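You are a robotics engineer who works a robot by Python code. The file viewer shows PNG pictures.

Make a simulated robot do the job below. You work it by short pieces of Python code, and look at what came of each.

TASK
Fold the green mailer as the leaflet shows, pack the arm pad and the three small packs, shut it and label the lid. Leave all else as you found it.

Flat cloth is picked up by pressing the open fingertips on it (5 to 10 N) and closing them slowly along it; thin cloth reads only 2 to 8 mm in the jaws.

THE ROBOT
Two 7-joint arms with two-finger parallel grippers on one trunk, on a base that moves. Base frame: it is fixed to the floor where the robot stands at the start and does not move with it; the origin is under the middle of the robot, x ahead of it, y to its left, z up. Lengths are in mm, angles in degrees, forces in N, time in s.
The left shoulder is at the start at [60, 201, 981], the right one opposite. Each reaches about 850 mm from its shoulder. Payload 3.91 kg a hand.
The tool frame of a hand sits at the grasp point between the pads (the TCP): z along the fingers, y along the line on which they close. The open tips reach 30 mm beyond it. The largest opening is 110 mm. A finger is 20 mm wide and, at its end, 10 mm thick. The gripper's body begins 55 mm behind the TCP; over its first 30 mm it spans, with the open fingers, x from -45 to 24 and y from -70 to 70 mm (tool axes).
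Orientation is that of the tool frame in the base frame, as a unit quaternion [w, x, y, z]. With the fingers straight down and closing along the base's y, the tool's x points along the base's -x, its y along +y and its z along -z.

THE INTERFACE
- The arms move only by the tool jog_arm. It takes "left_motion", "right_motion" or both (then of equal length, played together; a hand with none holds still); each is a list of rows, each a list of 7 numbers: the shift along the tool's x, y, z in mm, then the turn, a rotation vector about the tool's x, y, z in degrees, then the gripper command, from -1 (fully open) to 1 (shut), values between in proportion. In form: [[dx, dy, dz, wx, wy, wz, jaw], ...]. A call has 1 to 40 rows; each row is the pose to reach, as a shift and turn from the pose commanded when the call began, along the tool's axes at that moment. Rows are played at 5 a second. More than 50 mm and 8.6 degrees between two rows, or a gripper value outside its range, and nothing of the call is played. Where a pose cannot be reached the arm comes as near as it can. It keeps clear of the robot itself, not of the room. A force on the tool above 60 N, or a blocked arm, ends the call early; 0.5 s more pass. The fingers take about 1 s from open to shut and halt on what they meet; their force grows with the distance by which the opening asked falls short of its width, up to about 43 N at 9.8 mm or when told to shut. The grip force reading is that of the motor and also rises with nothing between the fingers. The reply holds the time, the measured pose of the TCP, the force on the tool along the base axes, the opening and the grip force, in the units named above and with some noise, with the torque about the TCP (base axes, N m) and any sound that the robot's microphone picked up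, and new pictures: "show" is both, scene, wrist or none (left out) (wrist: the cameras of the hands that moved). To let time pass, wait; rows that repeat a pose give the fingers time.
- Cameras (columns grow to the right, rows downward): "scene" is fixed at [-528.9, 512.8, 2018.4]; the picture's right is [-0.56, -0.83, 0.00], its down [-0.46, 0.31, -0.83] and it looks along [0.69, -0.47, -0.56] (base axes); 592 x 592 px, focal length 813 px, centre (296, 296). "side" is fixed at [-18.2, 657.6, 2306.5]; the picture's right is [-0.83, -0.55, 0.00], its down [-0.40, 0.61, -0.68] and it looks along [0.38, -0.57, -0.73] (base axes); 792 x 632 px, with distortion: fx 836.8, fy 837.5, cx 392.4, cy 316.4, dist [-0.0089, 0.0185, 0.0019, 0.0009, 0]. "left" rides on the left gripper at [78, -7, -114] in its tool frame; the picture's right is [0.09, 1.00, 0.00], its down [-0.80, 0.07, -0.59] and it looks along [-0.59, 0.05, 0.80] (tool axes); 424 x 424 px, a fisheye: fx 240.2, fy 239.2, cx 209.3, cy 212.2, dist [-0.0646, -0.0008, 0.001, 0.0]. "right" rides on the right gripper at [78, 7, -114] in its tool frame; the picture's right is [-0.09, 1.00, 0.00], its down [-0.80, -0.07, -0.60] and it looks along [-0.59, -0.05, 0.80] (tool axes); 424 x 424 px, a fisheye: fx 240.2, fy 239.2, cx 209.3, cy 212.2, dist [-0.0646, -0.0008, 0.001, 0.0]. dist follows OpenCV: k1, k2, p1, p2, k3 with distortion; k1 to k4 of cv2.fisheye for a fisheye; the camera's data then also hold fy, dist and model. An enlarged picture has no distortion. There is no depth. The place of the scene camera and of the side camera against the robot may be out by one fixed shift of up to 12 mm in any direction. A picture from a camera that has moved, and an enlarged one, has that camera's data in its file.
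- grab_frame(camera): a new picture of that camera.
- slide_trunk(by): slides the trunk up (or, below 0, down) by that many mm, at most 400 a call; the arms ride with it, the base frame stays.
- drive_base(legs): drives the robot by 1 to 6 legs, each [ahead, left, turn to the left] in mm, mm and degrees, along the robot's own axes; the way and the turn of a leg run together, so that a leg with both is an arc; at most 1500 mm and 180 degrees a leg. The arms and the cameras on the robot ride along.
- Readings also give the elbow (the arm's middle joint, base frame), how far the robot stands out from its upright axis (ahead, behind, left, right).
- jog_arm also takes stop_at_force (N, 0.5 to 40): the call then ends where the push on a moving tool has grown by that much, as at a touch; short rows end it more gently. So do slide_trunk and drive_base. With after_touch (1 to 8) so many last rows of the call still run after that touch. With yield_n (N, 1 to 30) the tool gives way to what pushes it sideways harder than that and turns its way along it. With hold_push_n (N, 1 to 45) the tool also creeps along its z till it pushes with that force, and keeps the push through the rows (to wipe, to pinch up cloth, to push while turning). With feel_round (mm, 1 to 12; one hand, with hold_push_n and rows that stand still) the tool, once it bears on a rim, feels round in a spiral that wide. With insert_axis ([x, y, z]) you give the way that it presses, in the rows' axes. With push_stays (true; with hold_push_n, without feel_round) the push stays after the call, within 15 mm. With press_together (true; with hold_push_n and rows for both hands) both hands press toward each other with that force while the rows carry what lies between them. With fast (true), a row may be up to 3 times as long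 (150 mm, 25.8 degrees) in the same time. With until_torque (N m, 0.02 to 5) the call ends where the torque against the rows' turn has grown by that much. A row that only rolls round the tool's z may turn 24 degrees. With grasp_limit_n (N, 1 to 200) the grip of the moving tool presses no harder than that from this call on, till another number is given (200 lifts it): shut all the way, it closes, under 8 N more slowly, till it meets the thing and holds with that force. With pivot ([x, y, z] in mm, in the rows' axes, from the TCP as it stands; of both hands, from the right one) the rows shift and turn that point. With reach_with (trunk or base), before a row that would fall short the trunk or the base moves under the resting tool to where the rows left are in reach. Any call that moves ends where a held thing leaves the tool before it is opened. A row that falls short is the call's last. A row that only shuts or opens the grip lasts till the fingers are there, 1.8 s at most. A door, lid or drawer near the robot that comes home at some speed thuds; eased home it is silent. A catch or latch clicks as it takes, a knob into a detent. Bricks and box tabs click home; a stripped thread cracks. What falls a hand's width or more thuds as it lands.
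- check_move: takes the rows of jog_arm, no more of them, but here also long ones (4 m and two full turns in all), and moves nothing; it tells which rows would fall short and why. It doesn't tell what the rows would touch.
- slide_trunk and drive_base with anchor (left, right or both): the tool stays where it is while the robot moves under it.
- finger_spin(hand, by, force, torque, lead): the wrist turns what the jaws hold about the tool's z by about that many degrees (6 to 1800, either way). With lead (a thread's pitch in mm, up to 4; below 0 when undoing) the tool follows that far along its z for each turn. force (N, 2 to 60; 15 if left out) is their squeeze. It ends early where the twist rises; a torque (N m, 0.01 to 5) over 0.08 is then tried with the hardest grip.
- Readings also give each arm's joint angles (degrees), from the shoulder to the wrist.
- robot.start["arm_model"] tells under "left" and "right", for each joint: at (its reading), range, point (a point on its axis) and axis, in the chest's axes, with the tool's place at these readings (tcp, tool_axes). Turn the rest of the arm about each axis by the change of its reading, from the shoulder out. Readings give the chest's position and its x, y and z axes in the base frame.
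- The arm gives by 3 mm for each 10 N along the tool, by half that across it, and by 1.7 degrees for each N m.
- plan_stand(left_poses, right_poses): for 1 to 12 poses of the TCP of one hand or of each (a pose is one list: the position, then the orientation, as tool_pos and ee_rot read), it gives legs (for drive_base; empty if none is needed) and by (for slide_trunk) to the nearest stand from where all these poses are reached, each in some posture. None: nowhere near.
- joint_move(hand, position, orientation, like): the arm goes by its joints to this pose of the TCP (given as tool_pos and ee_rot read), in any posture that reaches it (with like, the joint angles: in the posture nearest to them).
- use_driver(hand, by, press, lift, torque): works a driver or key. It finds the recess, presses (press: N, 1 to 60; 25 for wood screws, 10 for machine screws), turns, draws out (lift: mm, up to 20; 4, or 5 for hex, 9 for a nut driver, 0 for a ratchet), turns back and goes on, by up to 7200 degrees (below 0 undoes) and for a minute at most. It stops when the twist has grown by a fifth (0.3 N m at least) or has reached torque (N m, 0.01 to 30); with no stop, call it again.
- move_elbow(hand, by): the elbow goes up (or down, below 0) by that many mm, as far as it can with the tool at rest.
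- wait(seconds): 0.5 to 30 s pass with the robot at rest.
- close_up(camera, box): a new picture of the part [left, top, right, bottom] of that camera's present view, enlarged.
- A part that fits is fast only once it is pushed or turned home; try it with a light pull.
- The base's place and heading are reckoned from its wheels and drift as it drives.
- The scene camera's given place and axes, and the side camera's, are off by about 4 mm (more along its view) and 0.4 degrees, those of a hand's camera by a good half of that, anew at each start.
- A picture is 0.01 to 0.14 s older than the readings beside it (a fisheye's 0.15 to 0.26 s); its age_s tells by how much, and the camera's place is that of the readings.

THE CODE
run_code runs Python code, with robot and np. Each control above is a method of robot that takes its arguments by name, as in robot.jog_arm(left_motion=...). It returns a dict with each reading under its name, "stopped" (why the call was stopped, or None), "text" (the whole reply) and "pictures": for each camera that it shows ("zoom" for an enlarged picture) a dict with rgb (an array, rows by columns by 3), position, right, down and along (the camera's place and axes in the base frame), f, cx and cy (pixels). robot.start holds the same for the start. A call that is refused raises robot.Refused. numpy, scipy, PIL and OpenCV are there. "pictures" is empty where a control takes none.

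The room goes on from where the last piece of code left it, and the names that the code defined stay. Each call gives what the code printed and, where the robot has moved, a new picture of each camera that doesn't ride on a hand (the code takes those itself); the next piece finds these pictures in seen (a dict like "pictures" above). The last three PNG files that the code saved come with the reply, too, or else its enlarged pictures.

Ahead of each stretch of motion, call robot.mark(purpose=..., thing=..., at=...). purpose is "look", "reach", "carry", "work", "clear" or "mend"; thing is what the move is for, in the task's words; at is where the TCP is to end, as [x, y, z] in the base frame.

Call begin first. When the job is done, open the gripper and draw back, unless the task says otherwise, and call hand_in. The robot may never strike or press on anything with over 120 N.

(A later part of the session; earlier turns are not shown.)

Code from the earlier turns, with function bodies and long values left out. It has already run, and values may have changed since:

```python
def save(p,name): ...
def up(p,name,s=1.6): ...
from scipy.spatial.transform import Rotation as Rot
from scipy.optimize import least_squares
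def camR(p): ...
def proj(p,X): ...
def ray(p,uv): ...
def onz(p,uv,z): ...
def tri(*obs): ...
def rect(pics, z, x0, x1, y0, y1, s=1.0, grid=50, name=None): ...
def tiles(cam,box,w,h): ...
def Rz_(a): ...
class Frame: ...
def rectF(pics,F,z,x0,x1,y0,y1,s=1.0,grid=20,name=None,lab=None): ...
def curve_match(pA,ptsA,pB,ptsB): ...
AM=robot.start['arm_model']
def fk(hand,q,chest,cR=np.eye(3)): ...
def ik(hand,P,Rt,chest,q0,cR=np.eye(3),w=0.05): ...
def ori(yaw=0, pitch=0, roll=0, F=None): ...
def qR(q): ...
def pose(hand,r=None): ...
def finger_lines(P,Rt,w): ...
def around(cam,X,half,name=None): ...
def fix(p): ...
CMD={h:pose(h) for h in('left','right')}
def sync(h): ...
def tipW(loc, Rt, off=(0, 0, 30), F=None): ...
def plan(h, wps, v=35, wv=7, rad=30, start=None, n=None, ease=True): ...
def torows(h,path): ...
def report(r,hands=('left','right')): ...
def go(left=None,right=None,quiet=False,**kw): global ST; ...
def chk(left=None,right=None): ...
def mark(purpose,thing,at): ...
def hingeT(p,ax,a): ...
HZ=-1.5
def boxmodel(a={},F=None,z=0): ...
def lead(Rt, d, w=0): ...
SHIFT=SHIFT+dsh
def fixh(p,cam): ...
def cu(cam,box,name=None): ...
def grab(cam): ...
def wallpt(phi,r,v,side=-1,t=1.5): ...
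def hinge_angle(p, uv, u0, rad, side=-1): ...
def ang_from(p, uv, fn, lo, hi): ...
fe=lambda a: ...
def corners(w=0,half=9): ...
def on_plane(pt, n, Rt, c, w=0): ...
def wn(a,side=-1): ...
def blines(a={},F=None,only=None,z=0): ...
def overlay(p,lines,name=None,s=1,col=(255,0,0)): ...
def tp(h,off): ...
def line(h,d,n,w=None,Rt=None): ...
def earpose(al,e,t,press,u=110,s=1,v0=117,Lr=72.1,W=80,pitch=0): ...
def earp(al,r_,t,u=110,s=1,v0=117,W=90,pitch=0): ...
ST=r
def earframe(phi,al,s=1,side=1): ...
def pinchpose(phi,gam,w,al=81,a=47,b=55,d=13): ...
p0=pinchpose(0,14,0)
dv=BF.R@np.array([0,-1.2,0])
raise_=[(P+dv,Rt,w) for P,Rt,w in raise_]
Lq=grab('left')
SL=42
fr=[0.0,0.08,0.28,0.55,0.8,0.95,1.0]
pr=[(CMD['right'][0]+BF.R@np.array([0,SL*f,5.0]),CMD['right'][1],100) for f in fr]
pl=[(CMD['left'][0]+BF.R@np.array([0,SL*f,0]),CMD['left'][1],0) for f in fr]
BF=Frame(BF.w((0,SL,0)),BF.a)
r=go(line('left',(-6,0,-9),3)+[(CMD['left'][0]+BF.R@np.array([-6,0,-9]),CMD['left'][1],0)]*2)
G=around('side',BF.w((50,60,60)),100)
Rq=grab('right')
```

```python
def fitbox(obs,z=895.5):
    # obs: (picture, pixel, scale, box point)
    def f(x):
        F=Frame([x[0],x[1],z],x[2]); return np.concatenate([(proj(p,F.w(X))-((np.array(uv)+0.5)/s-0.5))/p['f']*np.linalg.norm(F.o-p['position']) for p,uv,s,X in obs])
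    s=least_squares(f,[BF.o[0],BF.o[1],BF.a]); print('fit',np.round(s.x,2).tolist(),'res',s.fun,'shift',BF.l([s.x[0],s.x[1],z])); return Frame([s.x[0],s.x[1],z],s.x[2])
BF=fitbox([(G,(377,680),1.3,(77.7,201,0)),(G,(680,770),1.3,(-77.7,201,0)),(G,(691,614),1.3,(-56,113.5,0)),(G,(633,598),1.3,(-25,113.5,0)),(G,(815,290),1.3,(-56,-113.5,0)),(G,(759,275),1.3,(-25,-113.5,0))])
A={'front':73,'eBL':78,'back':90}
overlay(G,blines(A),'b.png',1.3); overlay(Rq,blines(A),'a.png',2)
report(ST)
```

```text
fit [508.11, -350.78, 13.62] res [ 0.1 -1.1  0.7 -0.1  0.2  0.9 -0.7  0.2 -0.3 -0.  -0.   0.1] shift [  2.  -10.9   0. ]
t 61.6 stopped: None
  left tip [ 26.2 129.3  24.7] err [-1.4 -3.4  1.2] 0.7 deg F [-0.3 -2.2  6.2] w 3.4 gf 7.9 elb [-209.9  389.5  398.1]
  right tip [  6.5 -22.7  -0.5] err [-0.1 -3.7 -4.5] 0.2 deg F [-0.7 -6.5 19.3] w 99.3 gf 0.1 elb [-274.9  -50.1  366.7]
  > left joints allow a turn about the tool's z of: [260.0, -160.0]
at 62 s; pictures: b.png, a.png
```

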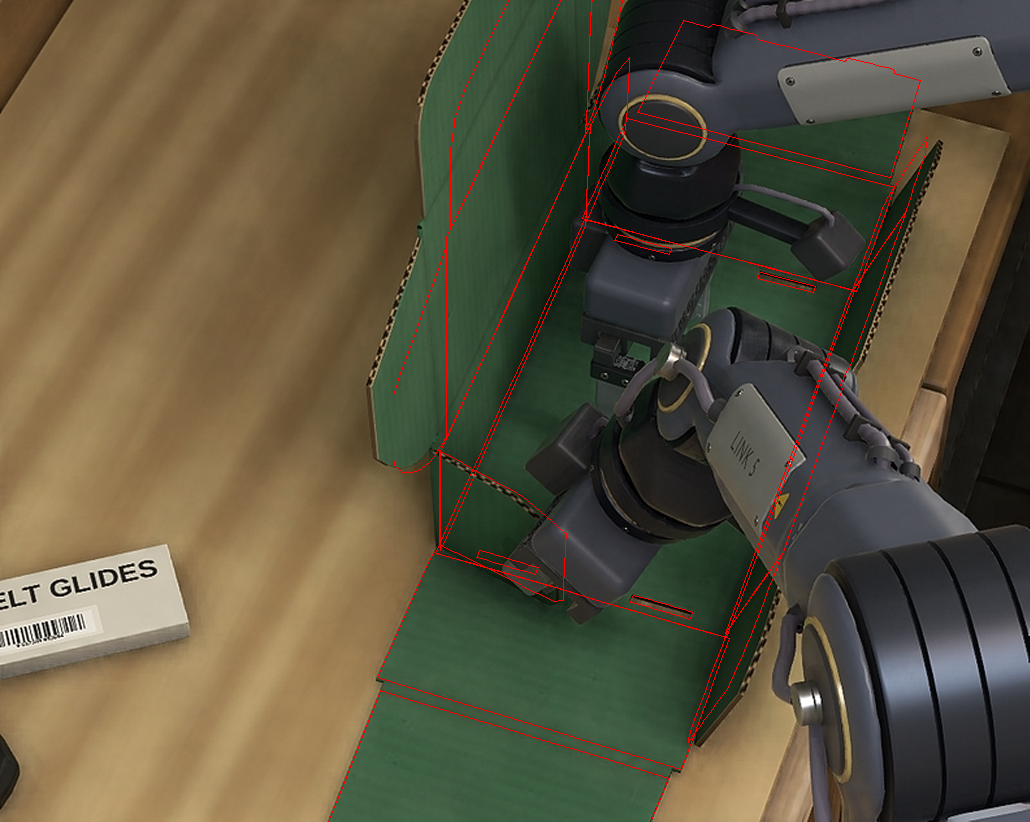

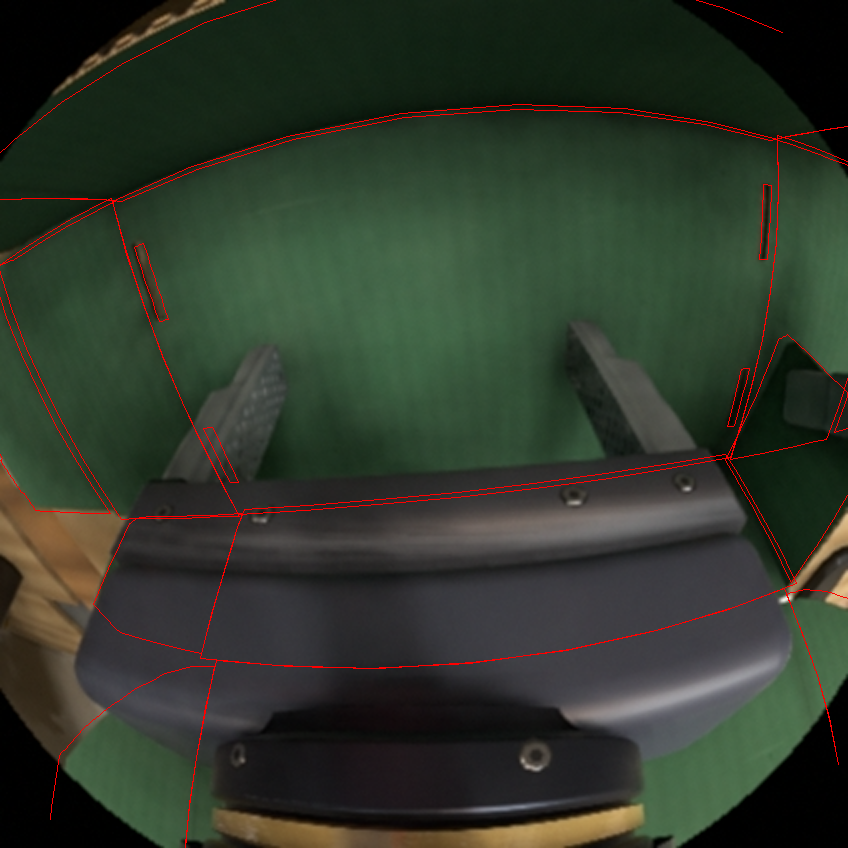

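```python
mark('work','green mailer',CMD['left'][0]+[0,0,-6])
r=go([CMD['left']+(0,)]*2,grasp_limit_n=200)
P1=CMD['left'][0]+BF.R@np.array([0.5,-2.5,-6])
r=go([(CMD['left'][0]+(P1-CMD['left'][0])*f,CMD['left'][1],0) for f in(0.5,1,1,1)]); print(np.round(BF.R.T@np.array(r['left_mean force']),2).tolist()); report(r,('right',))
G=around('side',BF.w((50,100,60)),70); overlay(G,blines(A),'b.png',1.3)
Rq=cu('right',[300,110,424,270]); overlay(Rq,blines(A),'a.png',2)
```

```text
t 62.4 stopped: None
  left tip [ 23.6 128.8  22.9] err [-4.1 -3.9 -0.6] 0.9 deg F [-0.2 -4.6  3.9] w 2.0 gf 43.4 elb [-212.2  387.2  398.8]
  > left joints allow a turn about the tool's z of: [260.0, -160.0]
t 63.3 stopped: None
  left tip [ 25.4 129.2  22.8] err [-3.1 -0.9  5. ] 1.4 deg F [-6.1 -0.8 16.3] w 2.2 gf 42.7 elb [-215.3  385.1  393.9]
  > left joints allow a turn about the tool's z of: [260.0, -160.0]
[-6.15, -0.2, 15.69]
t 63.3 stopped: None
  right tip [  6.4 -22.4  -0.5] err [-0.2 -3.5 -4.5] 0.3 deg F [ 0.6 -5.4 17.9] w 99.3 gf 0.1 elb [-274.9  -50.1  366.7]
  > left joints allow a turn about the tool's z of: [260.0, -160.0]
at 63 s; pictures: scene, side, b.png, a.png
```

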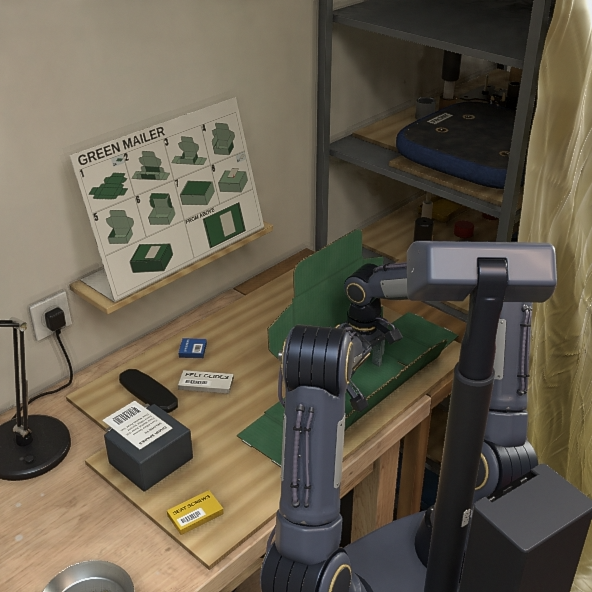

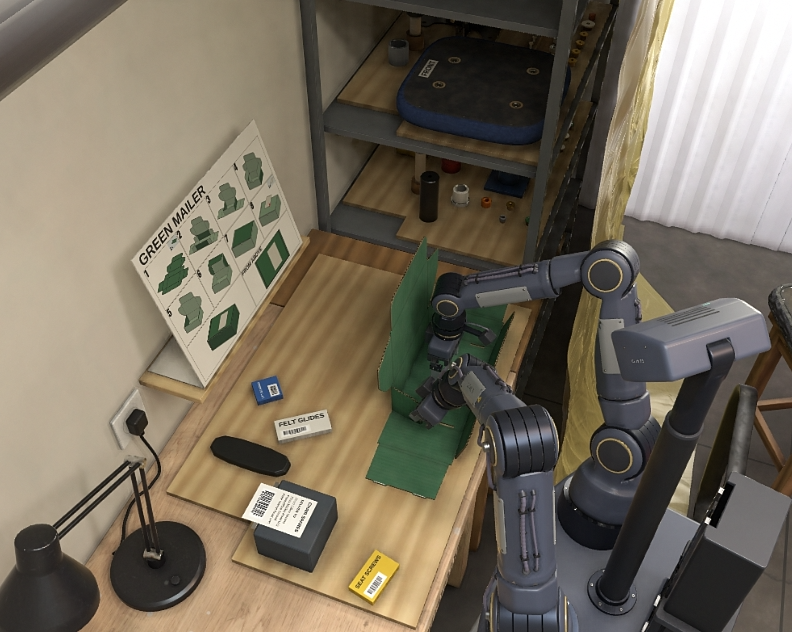

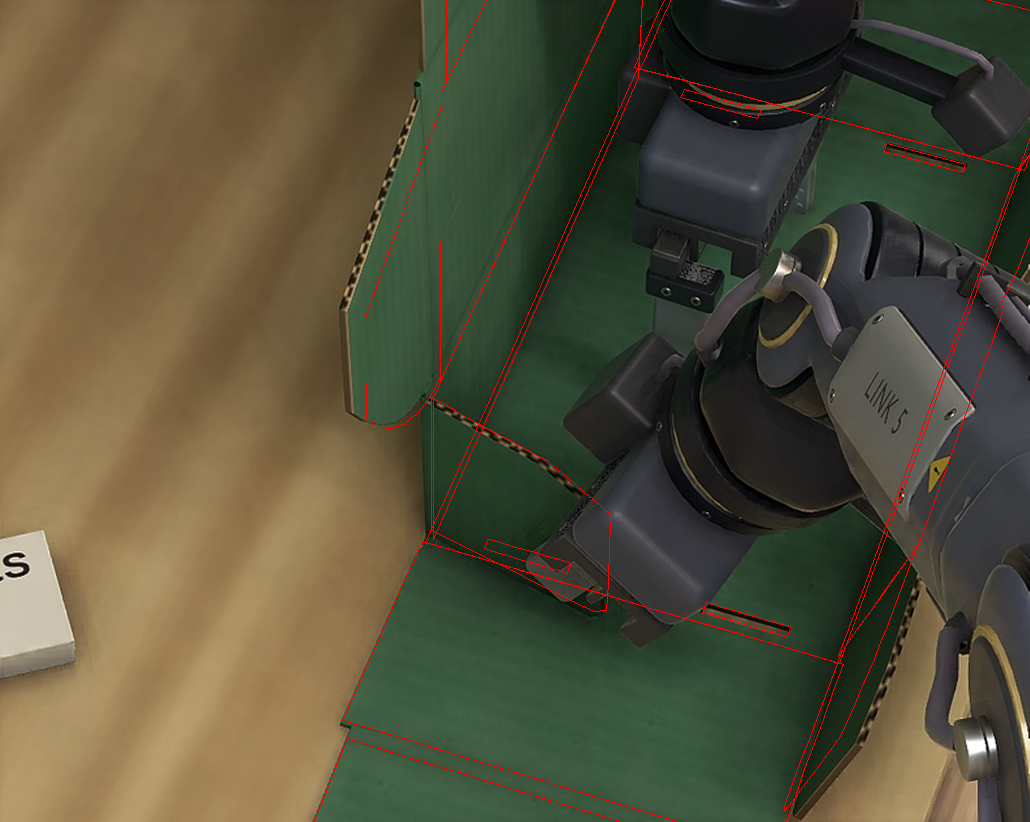

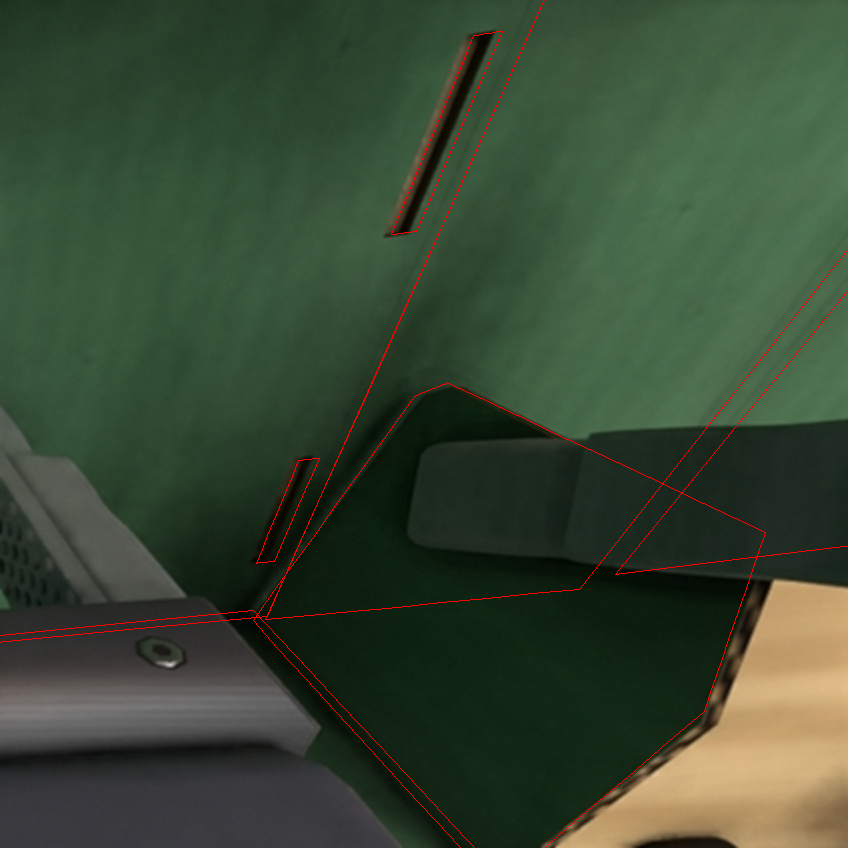

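```python
def boxedges(lo,hi):
    import itertools
    c=np.array(list(itertools.product(*zip(lo,hi))),float); E=[]
    for i in range(8):
        for j in range(i+1,8):
            if (c[i]!=c[j]).sum()==1: E.append(np.linspace(c[i],c[j],6))
    return E
def gparts(w,hand='right'):
    cy=7 if hand=='right' else -7
    B_=[((-24,-66,-70),(24,66,-55)),((-27,-70,-112),(27,70,-70)),((-48,-28,-118),(-24,28,-76)),((62,cy-15,-135),(98,cy+15,-100))]
    for s in(1,-1):
        for y1,z0,z1,xh in((10,8,30,10),(15,-42,8,10),(17,-55,-42,13)):
            a,b=sorted((s*w/2,s*(w/2+y1))); B_.append(((-xh,a,z0),(xh,b,z1)))
    return B_
def glines(P,Rt,w,hand='right'):
    return [e@Rt.T+P for lo,hi in gparts(w,hand) for e in boxedges(lo,hi)]
PL,RL=pose('left'); PR,RR=pose('right')
gl=glines(PL,RL,2,'left')+glines(PR,RR,99.3)
G=around('side',PR+[0,40,90],55); overlay(G,gl,'a.png',1.4)
G2=around('scene',PR+[0,20,70],50); overlay(G2,gl,'b.png',1.7)
```

```text
at 63 s; pictures: a.png, b.png
```

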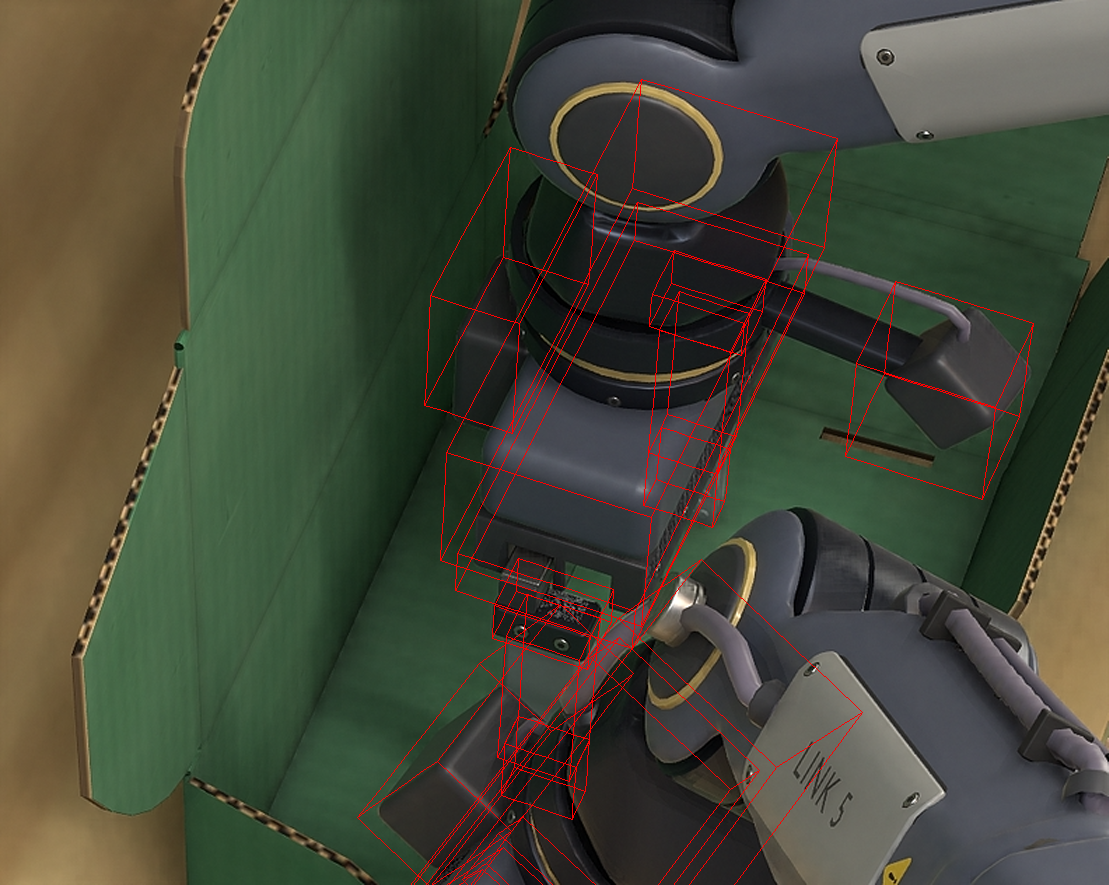

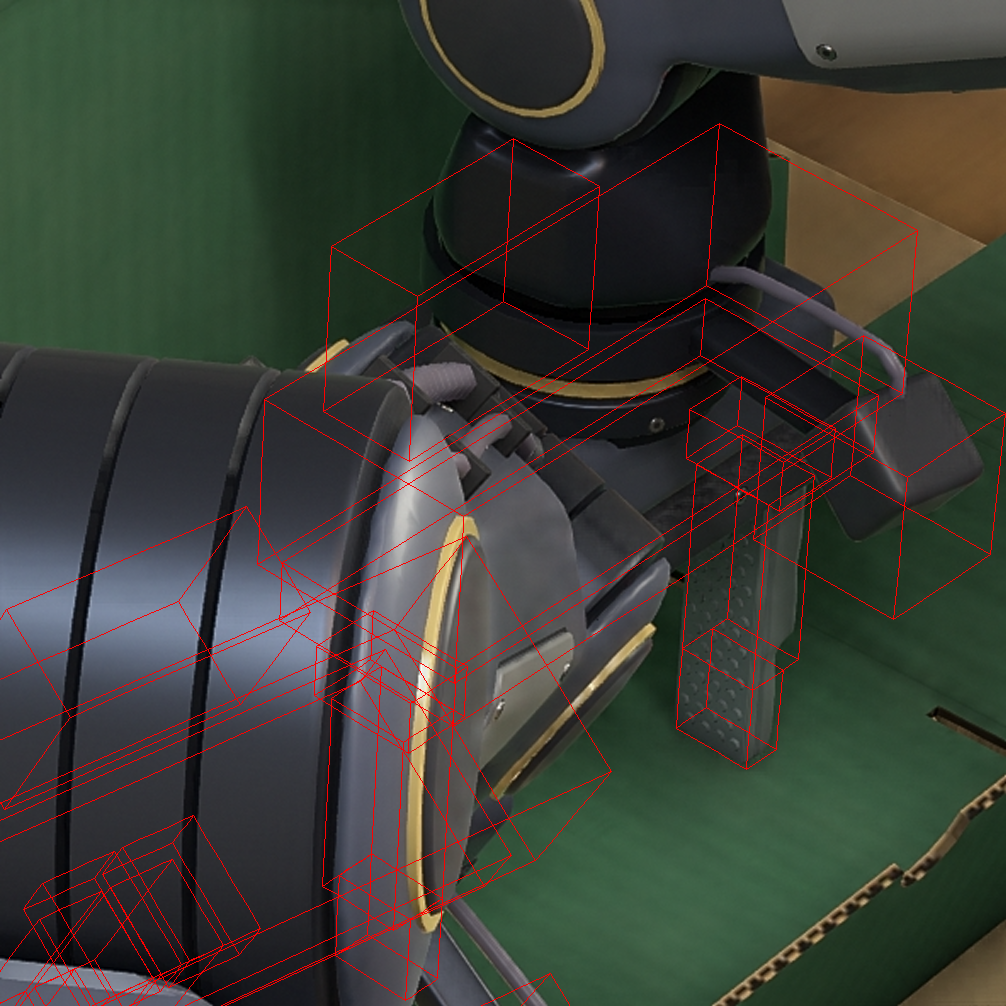

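```python
from matplotlib.path import Path as MPath
def gparts(w,hand='right'):
    cy=7 if hand=='right' else -7
    B_={'body':((-24,-64,-102),(24,64,-55)),'conn':((-46,-25,-104),(-24,25,-63)),'cam':((62,cy-13,-135),(97,cy+13,-102)),'brk':((20,cy-8,-138),(70,cy+8,-118))}
    for s,k in((1,'+'),(-1,'-')):
        for nm,y1,z0,z1,xh in(('tip',10,8,30,10),('fin',14.5,-42,8,10),('blk',17,-55,-42,13)):
            a,b=sorted((s*w/2,s*(w/2+y1))); B_[nm+k]=((-xh,a,z0),(xh,b,z1))
    return B_
def polypts(P,step=4):
    o=P[0]; n=np.zeros(3)
    for i in range(1,len(P)-1): n+=np.cross(P[i]-o,P[i+1]-o)
    n/=np.linalg.norm(n); a=(P[1]-o)/np.linalg.norm(P[1]-o); b=np.cross(n,a); Q=np.stack([(P-o)@a,(P-o)@b],1)
    g=np.stack(np.meshgrid(np.arange(Q[:,0].min(),Q[:,0].max(),step),np.arange(Q[:,1].min(),Q[:,1].max(),step)),-1).reshape(-1,2)
    g=g[MPath(Q).contains_points(g)]
    E=np.concatenate([np.linspace(P[i],P[(i+1)%len(P)],int(np.linalg.norm(P[i]-P[(i+1)%len(P)])/2)+2) for i in range(len(P))])
    return np.concatenate([o+g[:,:1]*a+g[:,1:]*b,E])
def sdbox(X,lo,hi):
    q=np.maximum(np.array(lo)-X,X-np.array(hi)); return np.linalg.norm(np.maximum(q,0),axis=1)+np.minimum(q.max(1),0)
def clearance(P,Rt,w,A,hand='right',thr=8,skip=(),extra={}):
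    out=[]; M={k:polypts(v) for k,v in boxmodel(A,z=HZ).items() if not k.startswith('slot') and k not in skip}; M.update(extra)
    for k,X in M.items():
        Xt=(X-P)@Rt; best=[]
        for nm,(lo,hi) in gparts(w,hand).items(): best.append((sdbox(Xt,lo,hi).min()-1.4,nm))
        rr_=np.hypot(Xt[:,0],Xt[:,1]); dz=np.maximum(np.maximum(-245-Xt[:,2],Xt[:,2]+102),0)
        best.append((np.hypot(np.maximum(rr_-39,0),dz).min()-1.4,'wrist'))
        best=[b for b in sorted(best) if b[0]<thr]
        if best: out.append(k+':'+','.join('%s %.0f'%(n,d) for d,n in best[:3]))
    return out
TARP=np.concatenate([np.linspace(a,b,30) for a,b in[([315,-574,1055],[320,-555,1297]),([320,-555,1297],[317,-531,1538])]])-SHIFT
def chestp(): return np.array(ST['chest position'],float),np.array(ST['chest axes'],float).T
def armsim(h,path,q0=None,show=True):
    q=np.array(ST[h+'_joint angles'] if q0 is None else q0,float); ch,cR=chestp(); out=[]
    for P,Rt,w in path:
        q,e,ea,pts=ik(h,P,Rt,ch,q,cR,w=0.02)
        segs=np.concatenate([np.linspace(pts[1],pts[3],20),np.linspace(pts[3],pts[5],20),np.linspace(pts[5],P,10)])
        d=np.linalg.norm(segs[:,None]-TARP[None],axis=2).min()
        out.append((q,e,d,pts))
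    if show: print('max err %.1f'%max(o[1] for o in out),'tarp axis dist min %.0f'%min(o[2] for o in out),'end q',out[-1][0],'elbow',BF.l(out[-1][3][3]))
    return out
def earpush(phi,al,s,side,Rt,w,a=28,b=58,fing=None):
    # fingertip(s) just touching the ear's outer face near (a along wall, b along ear)
    o,rho,e,nu=earframe(phi,al,s,side); pt=o+a*rho+b*e+1.4*nu
    ys=(-w/2-10,w/2+10) if fing is None else (fing*w/2,fing*(w/2+10))
    cen=np.array([0,np.mean(ys),30.]); nw=BF.R@nu
    C=np.array([[x,y,z] for x in(-9.5,9.5) for y in ys for z in(30,15)])
    d=((C-cen)@Rt.T@nw).min()
    return (tipW(pt,Rt,cen)-nw*d,Rt,w)
A={'front':73,'eBL':78,'back':90,'lid':-2}
for al,pt,ro,a,b in[(0,20,-12,26,62),(15,19,-13,26,60),(35,16,-15,27,57),(60,10,-18,28,55),(90,5,-22,30,52),(120,0,-27,32,52),(150,0,-31,34,52),(170,0,-33,35,52)]:
    P,Rt,w=earpush(90,al,-1,1,ori(90,pt,ro),0,a,b)
    print(al,BF.l(P+Rt[:,2]*30),clearance(P,Rt,w,dict(A,eBR=al)))
```

```text
Traceback (most recent call last):
  File "code46", line 2, in <module>
    from matplotlib.path import Path as MPath
ModuleNotFoundError: No module named 'matplotlib'
at 63 s; pictures: none, as the robot has not moved
```

```python
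def gparts(w,hand='right'):
    cy=7 if hand=='right' else -7
    B_={'body':((-24,-64,-102),(24,64,-55)),'conn':((-46,-25,-104),(-24,25,-63)),'cam':((62,cy-13,-135),(97,cy+13,-102)),'brk':((20,cy-8,-138),(70,cy+8,-118))}
    for s,k in((1,'+'),(-1,'-')):
        for nm,y1,z0,z1,xh in(('tip',10,8,30,10),('fin',14.5,-42,8,10),('blk',17,-55,-42,13)):
            a,b=sorted((s*w/2,s*(w/2+y1))); B_[nm+k]=((-xh,a,z0),(xh,b,z1))
    return B_
def polypts(P,step=4):
    o=P[0]; n=np.zeros(3)
    for i in range(1,len(P)-1): n+=np.cross(P[i]-o,P[i+1]-o)
    n/=np.linalg.norm(n); a=(P[1]-o)/np.linalg.norm(P[1]-o); b=np.cross(n,a); Q=np.stack([(P-o)@a,(P-o)@b],1)
    g=np.stack(np.meshgrid(np.arange(Q[:,0].min(),Q[:,0].max(),step),np.arange(Q[:,1].min(),Q[:,1].max(),step)),-1).reshape(-1,2)
    ins=np.zeros(len(g),bool)
    for i in range(len(Q)):
        p,q=Q[i],Q[(i+1)%len(Q)]
        if abs(p[1]-q[1])>1e-9: ins^=((p[1]>g[:,1])!=(q[1]>g[:,1]))&(g[:,0]<(q[0]-p[0])*(g[:,1]-p[1])/(q[1]-p[1])+p[0])
    g=g[ins]
    E=np.concatenate([np.linspace(P[i],P[(i+1)%len(P)],int(np.linalg.norm(P[i]-P[(i+1)%len(P)])/2)+2) for i in range(len(P))])
    return np.concatenate([o+g[:,:1]*a+g[:,1:]*b,E])
def sdbox(X,lo,hi):
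    q=np.maximum(np.array(lo)-X,X-np.array(hi)); return np.linalg.norm(np.maximum(q,0),axis=1)+np.minimum(q.max(1),0)
def clearance(P,Rt,w,A,hand='right',thr=8,skip=(),extra={}):
    out=[]; M={k:polypts(v) for k,v in boxmodel(A,z=HZ).items() if not k.startswith('slot') and k not in skip}; M.update(extra)
    for k,X in M.items():
        Xt=(X-P)@Rt; best=[]
        for nm,(lo,hi) in gparts(w,hand).items(): best.append((sdbox(Xt,lo,hi).min()-1.4,nm))
        rr_=np.hypot(Xt[:,0],Xt[:,1]); dz=np.maximum(np.maximum(-245-Xt[:,2],Xt[:,2]+102),0)
        best.append((np.hypot(np.maximum(rr_-39,0),dz).min()-1.4,'wrist'))
        best=[b for b in sorted(best) if b[0]<thr]
        if best: out.append(k+':'+','.join('%s %.0f'%(n,d) for d,n in best[:3]))
    return out
TARP=np.concatenate([np.linspace(a,b,30) for a,b in[([315,-574,1055],[320,-555,1297]),([320,-555,1297],[317,-531,1538])]])-SHIFT
def chestp(): return np.array(ST['chest position'],float),np.array(ST['chest axes'],float).T
def armsim(h,path,q0=None,show=True):
    q=np.array(ST[h+'_joint angles'] if q0 is None else q0,float); ch,cR=chestp(); out=[]
    for P,Rt,w in path:
        q,e,ea,pts=ik(h,P,Rt,ch,q,cR,w=0.02)
        segs=np.concatenate([np.linspace(pts[1],pts[3],20),np.linspace(pts[3],pts[5],20),np.linspace(pts[5],P,10)])
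        d=np.linalg.norm(segs[:,None]-TARP[None],axis=2).min()
        out.append((q,e,d,pts))
    if show: print('max err %.1f'%max(o[1] for o in out),'tarp axis dist min %.0f'%min(o[2] for o in out),'end q',out[-1][0],'elbow',BF.l(out[-1][3][3]))
    return out
def earpush(phi,al,s,side,Rt,w,a=28,b=58,fing=None):
    o,rho,e,nu=earframe(phi,al,s,side); pt=o+a*rho+b*e+1.4*nu
    ys=(-w/2-10,w/2+10) if fing is None else (fing*w/2,fing*(w/2+10))
    cen=np.array([0,np.mean(ys),30.]); nw=BF.R@nu
    C=np.array([[x,y,z] for x in(-9.5,9.5) for y in ys for z in(30,15)])
    d=((C-cen)@Rt.T@nw).min()
    return (tipW(pt,Rt,cen)-nw*d,Rt,w)
A={'front':73,'eBL':78,'back':90,'lid':-2}
for al,pt,ro,a,b in[(0,20,-12,26,62),(15,19,-13,26,60),(35,16,-15,27,57),(60,10,-18,28,55),(90,5,-22,30,52),(120,0,-27,32,52),(150,0,-31,34,52),(170,0,-33,35,52)]:
    P,Rt,w=earpush(90,al,-1,1,ori(90,pt,ro),0,a,b)
    print(al,BF.l(P+Rt[:,2]*30),clearance(P,Rt,w,dict(A,eBR=al)))
armsim('right',[CMD['right']+(0,)]);
```

```text
0 [  90.6 -179.    24.5] ['eBR:fin+ -9,tip+ -1,fin- 5', 'flR:conn -8,wrist 8']
15 [  75.6 -178.9   24.5] ['eBR:fin+ -7,tip+ -1,fin- 6', 'flR:conn -2']
35 [  56.6 -172.8   25.5] ['eBR:fin+ -4,tip+ -0,fin- 7', 'flR:body -0']
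60 [  36.1 -157.4   26.5] ['eBR:fin+ -2,tip+ -0,fin- 5', 'flR:body 6']
90 [  24.3 -128.2   28.5] ['eBR:tip+ -0,tip- -0,fin+ 1']
120 [  24.2 -103.2   30.5] ['eBR:tip- 1,fin- 3,tip+ 4']
150 [ 38.5 -78.8  32.5] ['eBR:tip- -0,fin- 6,tip+ 7']
170 [ 56.1 -67.8  33.5] ['eBR:tip- 1']
max err 0.0 tarp axis dist min 119 end q [  5.8  25.3  13.6  95.3 -28.5  65.2   8.9] elbow [-277.2  -48.7  368.4]
at 63 s; pictures: none, as the robot has not moved
```

```python
def fingerdist(P,Rt,w,X,fing=None):
    Xt=(X-P)@Rt; G_=gparts(w)
    ks=[k for k in G_ if k[:3] in('tip','fin','blk') and (fing is None or k[-1]==('+' if fing>0 else '-'))]
    return min(sdbox(Xt,*G_[k]).min() for k in ks)-1.4
def touch(P,Rt,w,X,nw,fing=None,back=40):
    # slide the hand along -nw from outside until a finger touches the points X
    s=back
    for i in range(60):
        d=fingerdist(P+nw*s,Rt,w,X,fing)
        if d<0.1: break
        s-=max(d,0.05)
        if s<-30: break
    return P+nw*s
def earpush2(A,name,al,Rt,w,a,b,fing=None):
    s=1 if name[2]=='L' else -1; side=1 if name[1]=='B' else -1; phi=A['back' if side>0 else 'front']
    P,_,_=earpush(phi,al,s,side,Rt,w,a,b,fing); nu=BF.R@earframe(phi,al,s,side)[3]
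    X=polypts(boxmodel(dict(A,**{name:al}),z=HZ)[name],2)
    return (touch(P,Rt,w,X,nu,fing,back=25),Rt,w)
for w in(0,40):
  for pt in(15,22,30):
    for ro in(0,-12):
        P,Rt,_=earpush2(A,'eBR',-3,ori(90,pt,ro),w,26,64,None if w==0 else -1)
        print(w,pt,ro,BF.l(P+Rt@[0,-w/2-5,30]),'wrist',BF.l(P-205*Rt[:,2]),clearance(P,Rt,w,A,thr=12))
```

```text
0 15 0 [ 101.  -180.1   24.5] wrist [  96.  -240.9  251.5] ['eBR:fin+ 4,tip+ 8', 'flR:conn -9,wrist -1,body 5']
0 15 -12 [ 109.3 -179.9   25.5] wrist [  55.5 -239.1  246.5] ['eBR:fin+ 3', 'flR:conn -12,wrist -1,body 4']
0 22 0 [ 101.  -180.1   24.5] wrist [  96.  -268.1  242.4] ['eBR:fin+ 4,tip+ 8', 'flR:conn -3']
0 22 -12 [ 109.2 -180.    25.5] wrist [  55.4 -265.7  237.6] ['eBR:fin+ 4', 'flR:conn -3,wrist 10']
0 30 0 [ 101.  -180.1   24.5] wrist [  96.  -297.6  228. ] ['eBR:fin+ 4,tip+ 8']
0 30 -12 [ 108.9 -180.2   25.4] wrist [  55.2 -294.6  223.6] ['eBR:fin+ 4,tip+ 12', 'flR:conn 12']
40 15 0 [  86.5 -180.6   24.5] wrist [  61.5 -241.4  251.5] ['eBR:fin- 4,tip- 4', 'flR:conn -10,wrist -1,body 5']
40 15 -12 [  94.6 -180.1   24.5] wrist [  21.3 -238.3  241.5] ['eBR:fin- 3,tip- 7', 'flR:conn 1,body 5,wrist 10', 'oR:tip+ 11']
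40 22 0 [  86.5 -180.6   24.5] wrist [  61.5 -268.6  242.4] ['eBR:fin- 4,tip- 4', 'flR:conn -3']
40 22 -12 [  94.6 -180.1   24.5] wrist [  21.2 -264.3  232.8] ['eBR:fin- 4,tip- 7', 'flR:conn 2', 'oR:tip+ 10']
40 30 0 [  86.5 -180.6   24.5] wrist [  61.5 -298.1  228. ] ['eBR:fin- 4,tip- 4']
40 30 -12 [  94.2 -180.2   24.5] wrist [  20.9 -292.5  219.1] ['eBR:fin- 4,tip- 7', 'oR:tip+ 10']
at 63 s; pictures: none, as the robot has not moved
```

```python
def swivel(h,q,ang):
    ch,cR=chestp(); P,Rt,pts=fk(h,q,ch,cR); ax=pts[5]-pts[1]; ax/=np.linalg.norm(ax)
    E=pts[1]+Rot.from_rotvec(ax*np.radians(ang)).apply(pts[3]-pts[1]); rg=np.array(AM[h]['range'])
    def f(x):
        p,R_,pp=fk(h,x,ch,cR); return np.r_[p-P,200*Rot.from_matrix(R_@Rt.T).as_rotvec(),0.2*(pp[3]-E)]
    return least_squares(f,np.clip(q,rg[:,0]+1,rg[:,1]-1),bounds=(rg[:,0],rg[:,1])).x
sync('right'); W=40
tabB=[(-2,22,-14,27,66),(12,21,-14,27,64),(30,18,-14,28,60),(55,12,-15,30,56),(85,6,-17,32,53),(115,2,-20,34,52),(140,0,-22,35,52),(160,0,-23,36,52)]
swp=[earpush2(A,'eBR',al,ori(90,pt,ro),W,a,b,-1) for al,pt,ro,a,b in tabB]
for (al,*_),(P,Rt,w) in zip(tabB,swp): print(al,BF.l(P+Rt@[0,-25,30]),clearance(P,Rt,w,dict(A,eBR=al),thr=10))
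R_a=ori(15,0,0); R_b=ori(60,10,-8); R_c=swp[0][1]
vB=BF.R@np.array([0,1.,0]); uB=BF.R@np.array([1.,0,0])
app=[(tipW((0,-40,25),ori(-3)),ori(-3),90,15),(tipW((-5,-130,40),R_b),R_b,50,40),(tipW((25,-212,32),R_c),R_c,W,25),(swp[0][0]+2*uB-32*vB,R_c,W,10),(swp[0][0]+2*uB,R_c,W,0)]
pr=plan('right',app,v=32,wv=7.5)
for P,Rt,w in pr: print(BF.l(P+30*Rt[:,2]),round(w),clearance(P,Rt,w,A,thr=10))
q=np.array(ST['right_joint angles'])
for ang in(0,-15,-30,-40,15):
    q1=swivel('right',q,ang); print(ang,q1,BF.l(fk('right',q1,*chestp())[2][3])); armsim('right',pr+swp,q1)
```

```text
-2 [  94.3 -182.4   25.5] ['eBR:fin- 0,tip- 4', 'flR:conn 6', 'oR:tip+ 10']
12 [  77.1 -182.6   25.5] ['eBR:fin- 0,tip- 3', 'oR:tip+ 10']
30 [  57.4 -175.4   26.5] ['eBR:fin- 0,tip- 1']
55 [  37.5 -159.3   28.5] ['eBR:tip- 0,fin- 0']
85 [  24.5 -133.2   30.5] ['eBR:tip- 0,fin- 2']
115 [  24.  -106.1   32.5] ['eBR:tip- 0,fin- 2']
140 [ 34.3 -84.4  33.5] ['eBR:tip- 1,fin- 3']
160 [ 50.2 -71.2  34.5] ['eBR:tip- 0,fin- 4']
[  3.3 -30.8  11.8] 95 []
[ -0.1 -45.5  24.6] 88 []
[ -0.7 -55.2  27.4] 83 []
[ -1.2 -65.5  29. ] 79 []
[ -1.6 -75.8  30.7] 74 []
[ -2.1 -85.9  32.3] 70 []
[ -2.7 -95.9  34. ] 66 []
[  -2.8 -105.8   35.4] 61 []
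[  -2.3 -115.6   36.5] 57 []
[  -1.4 -125.3   37.2] 52 []
[   1.  -140.    37.6] 49 []
[   6.2 -158.8   36.9] 46 []
[  12.9 -177.5   35.2] 44 []
[  19.8 -195.8   33.4] 42 []
[  32.1 -208.2   30.3] 40 []
[  58.9 -212.1   23.3] 40 []
[  72.  -195.3   19.9] 40 ['oR:tip+ 10']
[  72.  -180.1   19.9] 40 ['eBR:fin- 4,tip- 8', 'flR:conn 4', 'oR:tip+ 10']
0 [  6.1  25.2  13.4  96.  -28.7  64.3   9. ] [-278.   -49.3  368.4]
max err 0.0 tarp axis dist min 5 end q [ 29.5  16.1  29.3 104.7 -30.9  41.5 -90.6] elbow [-346.2  -69.1  375.4]
-15 [-18.8  25.8 -19.7  96.  -13.4  60.1  -3.2] [-267.6    9.4  388.4]
max err 0.0 tarp axis dist min 30 end q [   2.6   14.4   -2.9  104.7  -16.9   38.3 -101.8] elbow [-334.5  -31.8  392.4]
-30 [-37.4  31.7 -46.6  96.    2.9  59.1 -16.6] [-250.9   69.8  393.4]
max err 0.0 tarp axis dist min 59 end q [ -16.5   15.7  -25.6  104.7   -6.1   37.2 -110.6] elbow [-324.3   -5.   400.8]
-40 [-44.9  37.4 -59.9  96.   13.8  60.2 -25.4] [-236.8  109.   388.2]
max err 0.0 tarp axis dist min 73 end q [ -25.7   17.3  -37.1  104.7    0.5   37.  -116.1] elbow [-317.3   11.4  404.3]
15 [ 26.5  30.2  42.   96.  -42.1  71.   19.2] [-281.4 -102.2  334.6]
max err 0.0 tarp axis dist min 9 end q [ 55.   26.2  64.9 104.7 -51.6  51.2 -75.4] elbow [-357.6 -132.3  329.2]
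at 63 s; pictures: none, as the robot has not moved
```

```python
W=56
def wedge(A,name,al,Rt,w,fing,a=45,dep=17,press=1.5):
    s=1 if name[2]=='L' else -1; side=1 if name[1]=='B' else -1; phi=A['back' if side>0 else 'front']
    o,rho,e,nu=earframe(phi,al,s,side)
    return (tipW(o+a*rho+(72-press)*e+1.4*nu,Rt,(0,fing*w/2,30-dep)),Rt,w)
swp=[wedge(A,'eBR',al,ori(yw,pt,0),W,-1,dep=dp,press=pz) for al,yw,pt,dp,pz in[(0,24,31,15,1.5),(8,24,30,15,2.5),(20,24,28,16,2.5),(35,24,25,17,2),(50,22,22,19,2)]]
als=[0,8,20,35,50]
for al,yw,pt,a,b in[(68,18,22,30,60),(88,14,23,31,57),(110,10,25,33,55),(132,6,28,35,54),(150,3,31,36,54),(162,0,33,37,54)]:
    swp.append(earpush2(A,'eBR',al,ori(yw,pt,0),W,a,b,-1)); als.append(al)
for al,(P,Rt,w) in zip(als,swp): print(al,BF.l(P+Rt@[0,-W/2,30]),clearance(P,Rt,w,dict(A,eBR=al),thr=10))
R_c=swp[0][1]; R_b=ori(14,20,0)
app=[(tipW((5,-35,25),ori(-2,3)),ori(-2,3),90,15),(tipW((22,-130,40),R_b),R_b,W,40),(swp[0][0]-18*R_c[:,1]-22*R_c[:,2]+12*R_c[:,0],R_c,W,15),(swp[0][0]-10*R_c[:,1],R_c,W,0)]
pr=plan('right',app,v=30,wv=7)
for P,Rt,w in pr: print(BF.l(P+30*Rt[:,2]),round(w),clearance(P,Rt,w,A,thr=10))
for ang in(0,-15,-25):
    q1=swivel('right',q,ang); print(ang,BF.l(fk('right',q1,*chestp())[2][3])); armsim('right',pr+swp,q1)
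chk(right=pr+swp)
```

```text
0 [  84.8 -184.4   30.6] ['back:tip+ 10', 'eBR:fin- -2,tip- -2,tip+ 5', 'flR:conn 5']
8 [  74.9 -183.    30.5] ['eBR:fin- -3,tip- -3']
20 [  60.7 -179.7   29.4] ['eBR:fin- -2,tip- -2']
35 [  43.9 -172.2   28.1] ['eBR:fin- -1,tip- -1']
50 [  30.2 -160.4   25.9] ['eBR:fin- -1,tip- -1']
68 [  21.9 -141.5   28.5] ['eBR:fin- 0,tip- 0']
88 [  18.4 -122.2   29.5] ['eBR:tip- 0,fin- 2']
110 [  20.2 -102.9   31.5] ['eBR:tip- 1,fin- 5']
132 [ 28.2 -84.2  33.5] ['eBR:tip- 0,fin- 8']
150 [ 39.3 -70.8  34.5] ['eBR:tip- 1']
162 [ 49.3 -64.   35.5] ['eBR:tip- 0']
[  5.7 -28.5  11.9] 95 []
[  7.3 -47.7  26.8] 86 []
[ 12.1 -74.2  30.8] 76 []
[  17.  -100.4   35. ] 67 []
[  24.4 -124.6   38.4] 57 []
[  36.5 -149.4   41. ] 56 []
[  52.2 -171.8   42.5] 56 ['eBR:tip- 6']
[  68.7 -176.4   37.3] 56 ['eBR:tip+ 10']
[  77.4 -167.9   30.6] 56 ['eBR:tip+ 2,fin- 8,tip- 8', 'flR:conn 5']
0 [-278.   -49.3  368.4]
max err 0.0 tarp axis dist min 18 end q [ 13.6  12.9  14.6 111.1 -28.9  26.8   2.8] elbow [-348.2  -42.7  389.6]
-15 [-267.6    9.4  388.4]
max err 0.0 tarp axis dist min 53 end q [-14.6  13.1 -17.8 111.1 -11.4  24.4 -12.1] elbow [-339.2   -9.   402.1]
-25 [-257.1   49.7  393.5]
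max err 0.0 tarp axis dist min 72 end q [-29.9  15.  -35.8 111.    1.2  24.  -23. ] elbow [-331.9   13.6  407.8]
20 rows: every row is in reach
at 63 s; pictures: scene, side
```

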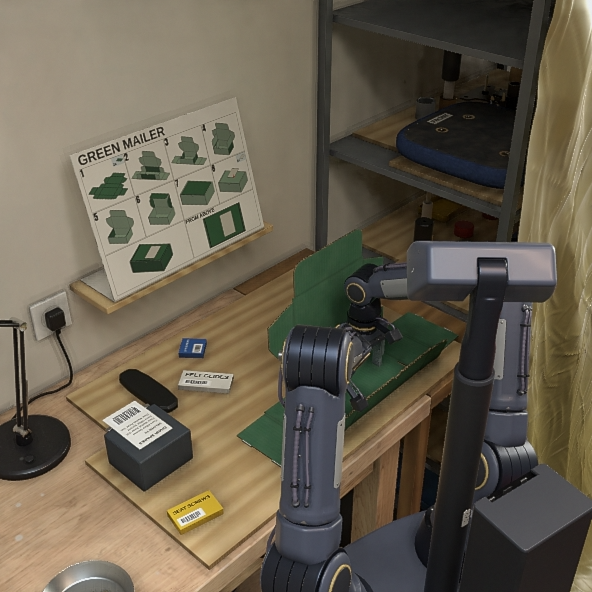

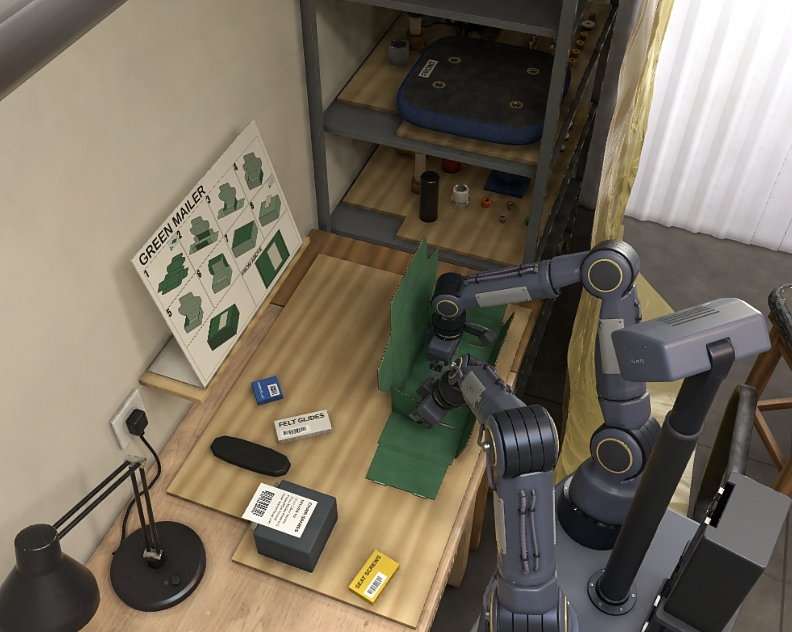

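```python
W=62
swp=[wedge(A,'eBR',al,ori(yw,pt,0),W,-1,dep=dp,press=pz) for al,yw,pt,dp,pz in[(0,24,31,15,1.5),(8,24,30,15,3),(20,24,28,16,3),(35,24,25,17,2.5),(50,22,22,19,2)]]
R_c=swp[0][1]
mark('reach','green mailer',swp[0][0])
r=robot.move_elbow(hand='right',by=30); ST=r; report(r); print(r['right_joint angles'])
sync('right')
app=[(tipW((5,-35,25),ori(-2,3)),ori(-2,3),90,15),(tipW((22,-130,40),R_b),R_b,W,40),(swp[0][0]-16*R_c[:,1]-22*R_c[:,2]+14*R_c[:,0],R_c,W,15),(swp[0][0]-8*R_c[:,1],R_c,W,0)]
pr=plan('right',app,v=30,wv=7)
o=armsim('right',pr+swp)
if min(x[2] for x in o)>66:
    pl=[(CMD['left'][0]+BF.R@np.array([-2.5,0,-0.5]),CMD['left'][1],0)]
    r=go(pl,pr+[pr[-1]])
    G=around('side',BF.w((50,60,40)),100); overlay(G,blines(A),'b.png',1.3)
    Rq=grab('right'); overlay(Rq,blines(A),'a.png',2)
```

```text
t 64.9 stopped: None
  left tip [ 25.5 129.4  22.8] err [-3.  -0.7  5. ] 1.3 deg F [-6.3 -1.  15.1] w 2.2 gf 43.1 elb [-215.   385.1  400.6]
  right tip [  6.5 -22.1  -0.5] err [0.1 0.3 0. ] 0.0 deg F [ 0.1 -5.1 18.6] w 100.0 gf 0.0 elb [-257.    45.2  396. ]
[-31.1, 28.9, -37.0, 96.0, -3.5, 59.0, -11.3]
max err 0.0 tarp axis dist min 71 end q [ -4.2  19.9 -27.4  92.9  11.7  50.8 -65.1] elbow [-301.1  -24.2  388.4]
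t 67.7 stopped: None
  left tip [ 24.5 128.3  21.9] err [-1.7 -1.9  4.6] 1.4 deg F [-4.4 -0.2 13.2] w 2.2 gf 43.3 elb [-219.   381.2  397.8]
  right tip [  76.3 -161.9   22.8] err [ 1.2  1.3 -7.8] 0.7 deg F [ 1.4 -0.5  1.2] w 61.9 gf 0.1 elb [-267.2  -53.2  362.6]
  > left joints allow a turn about the tool's z of: [260.0, -160.0]
  > right joints allow a turn about the tool's z of: [270.0, -150.0]
at 68 s; pictures: scene, side, b.png, a.png
```

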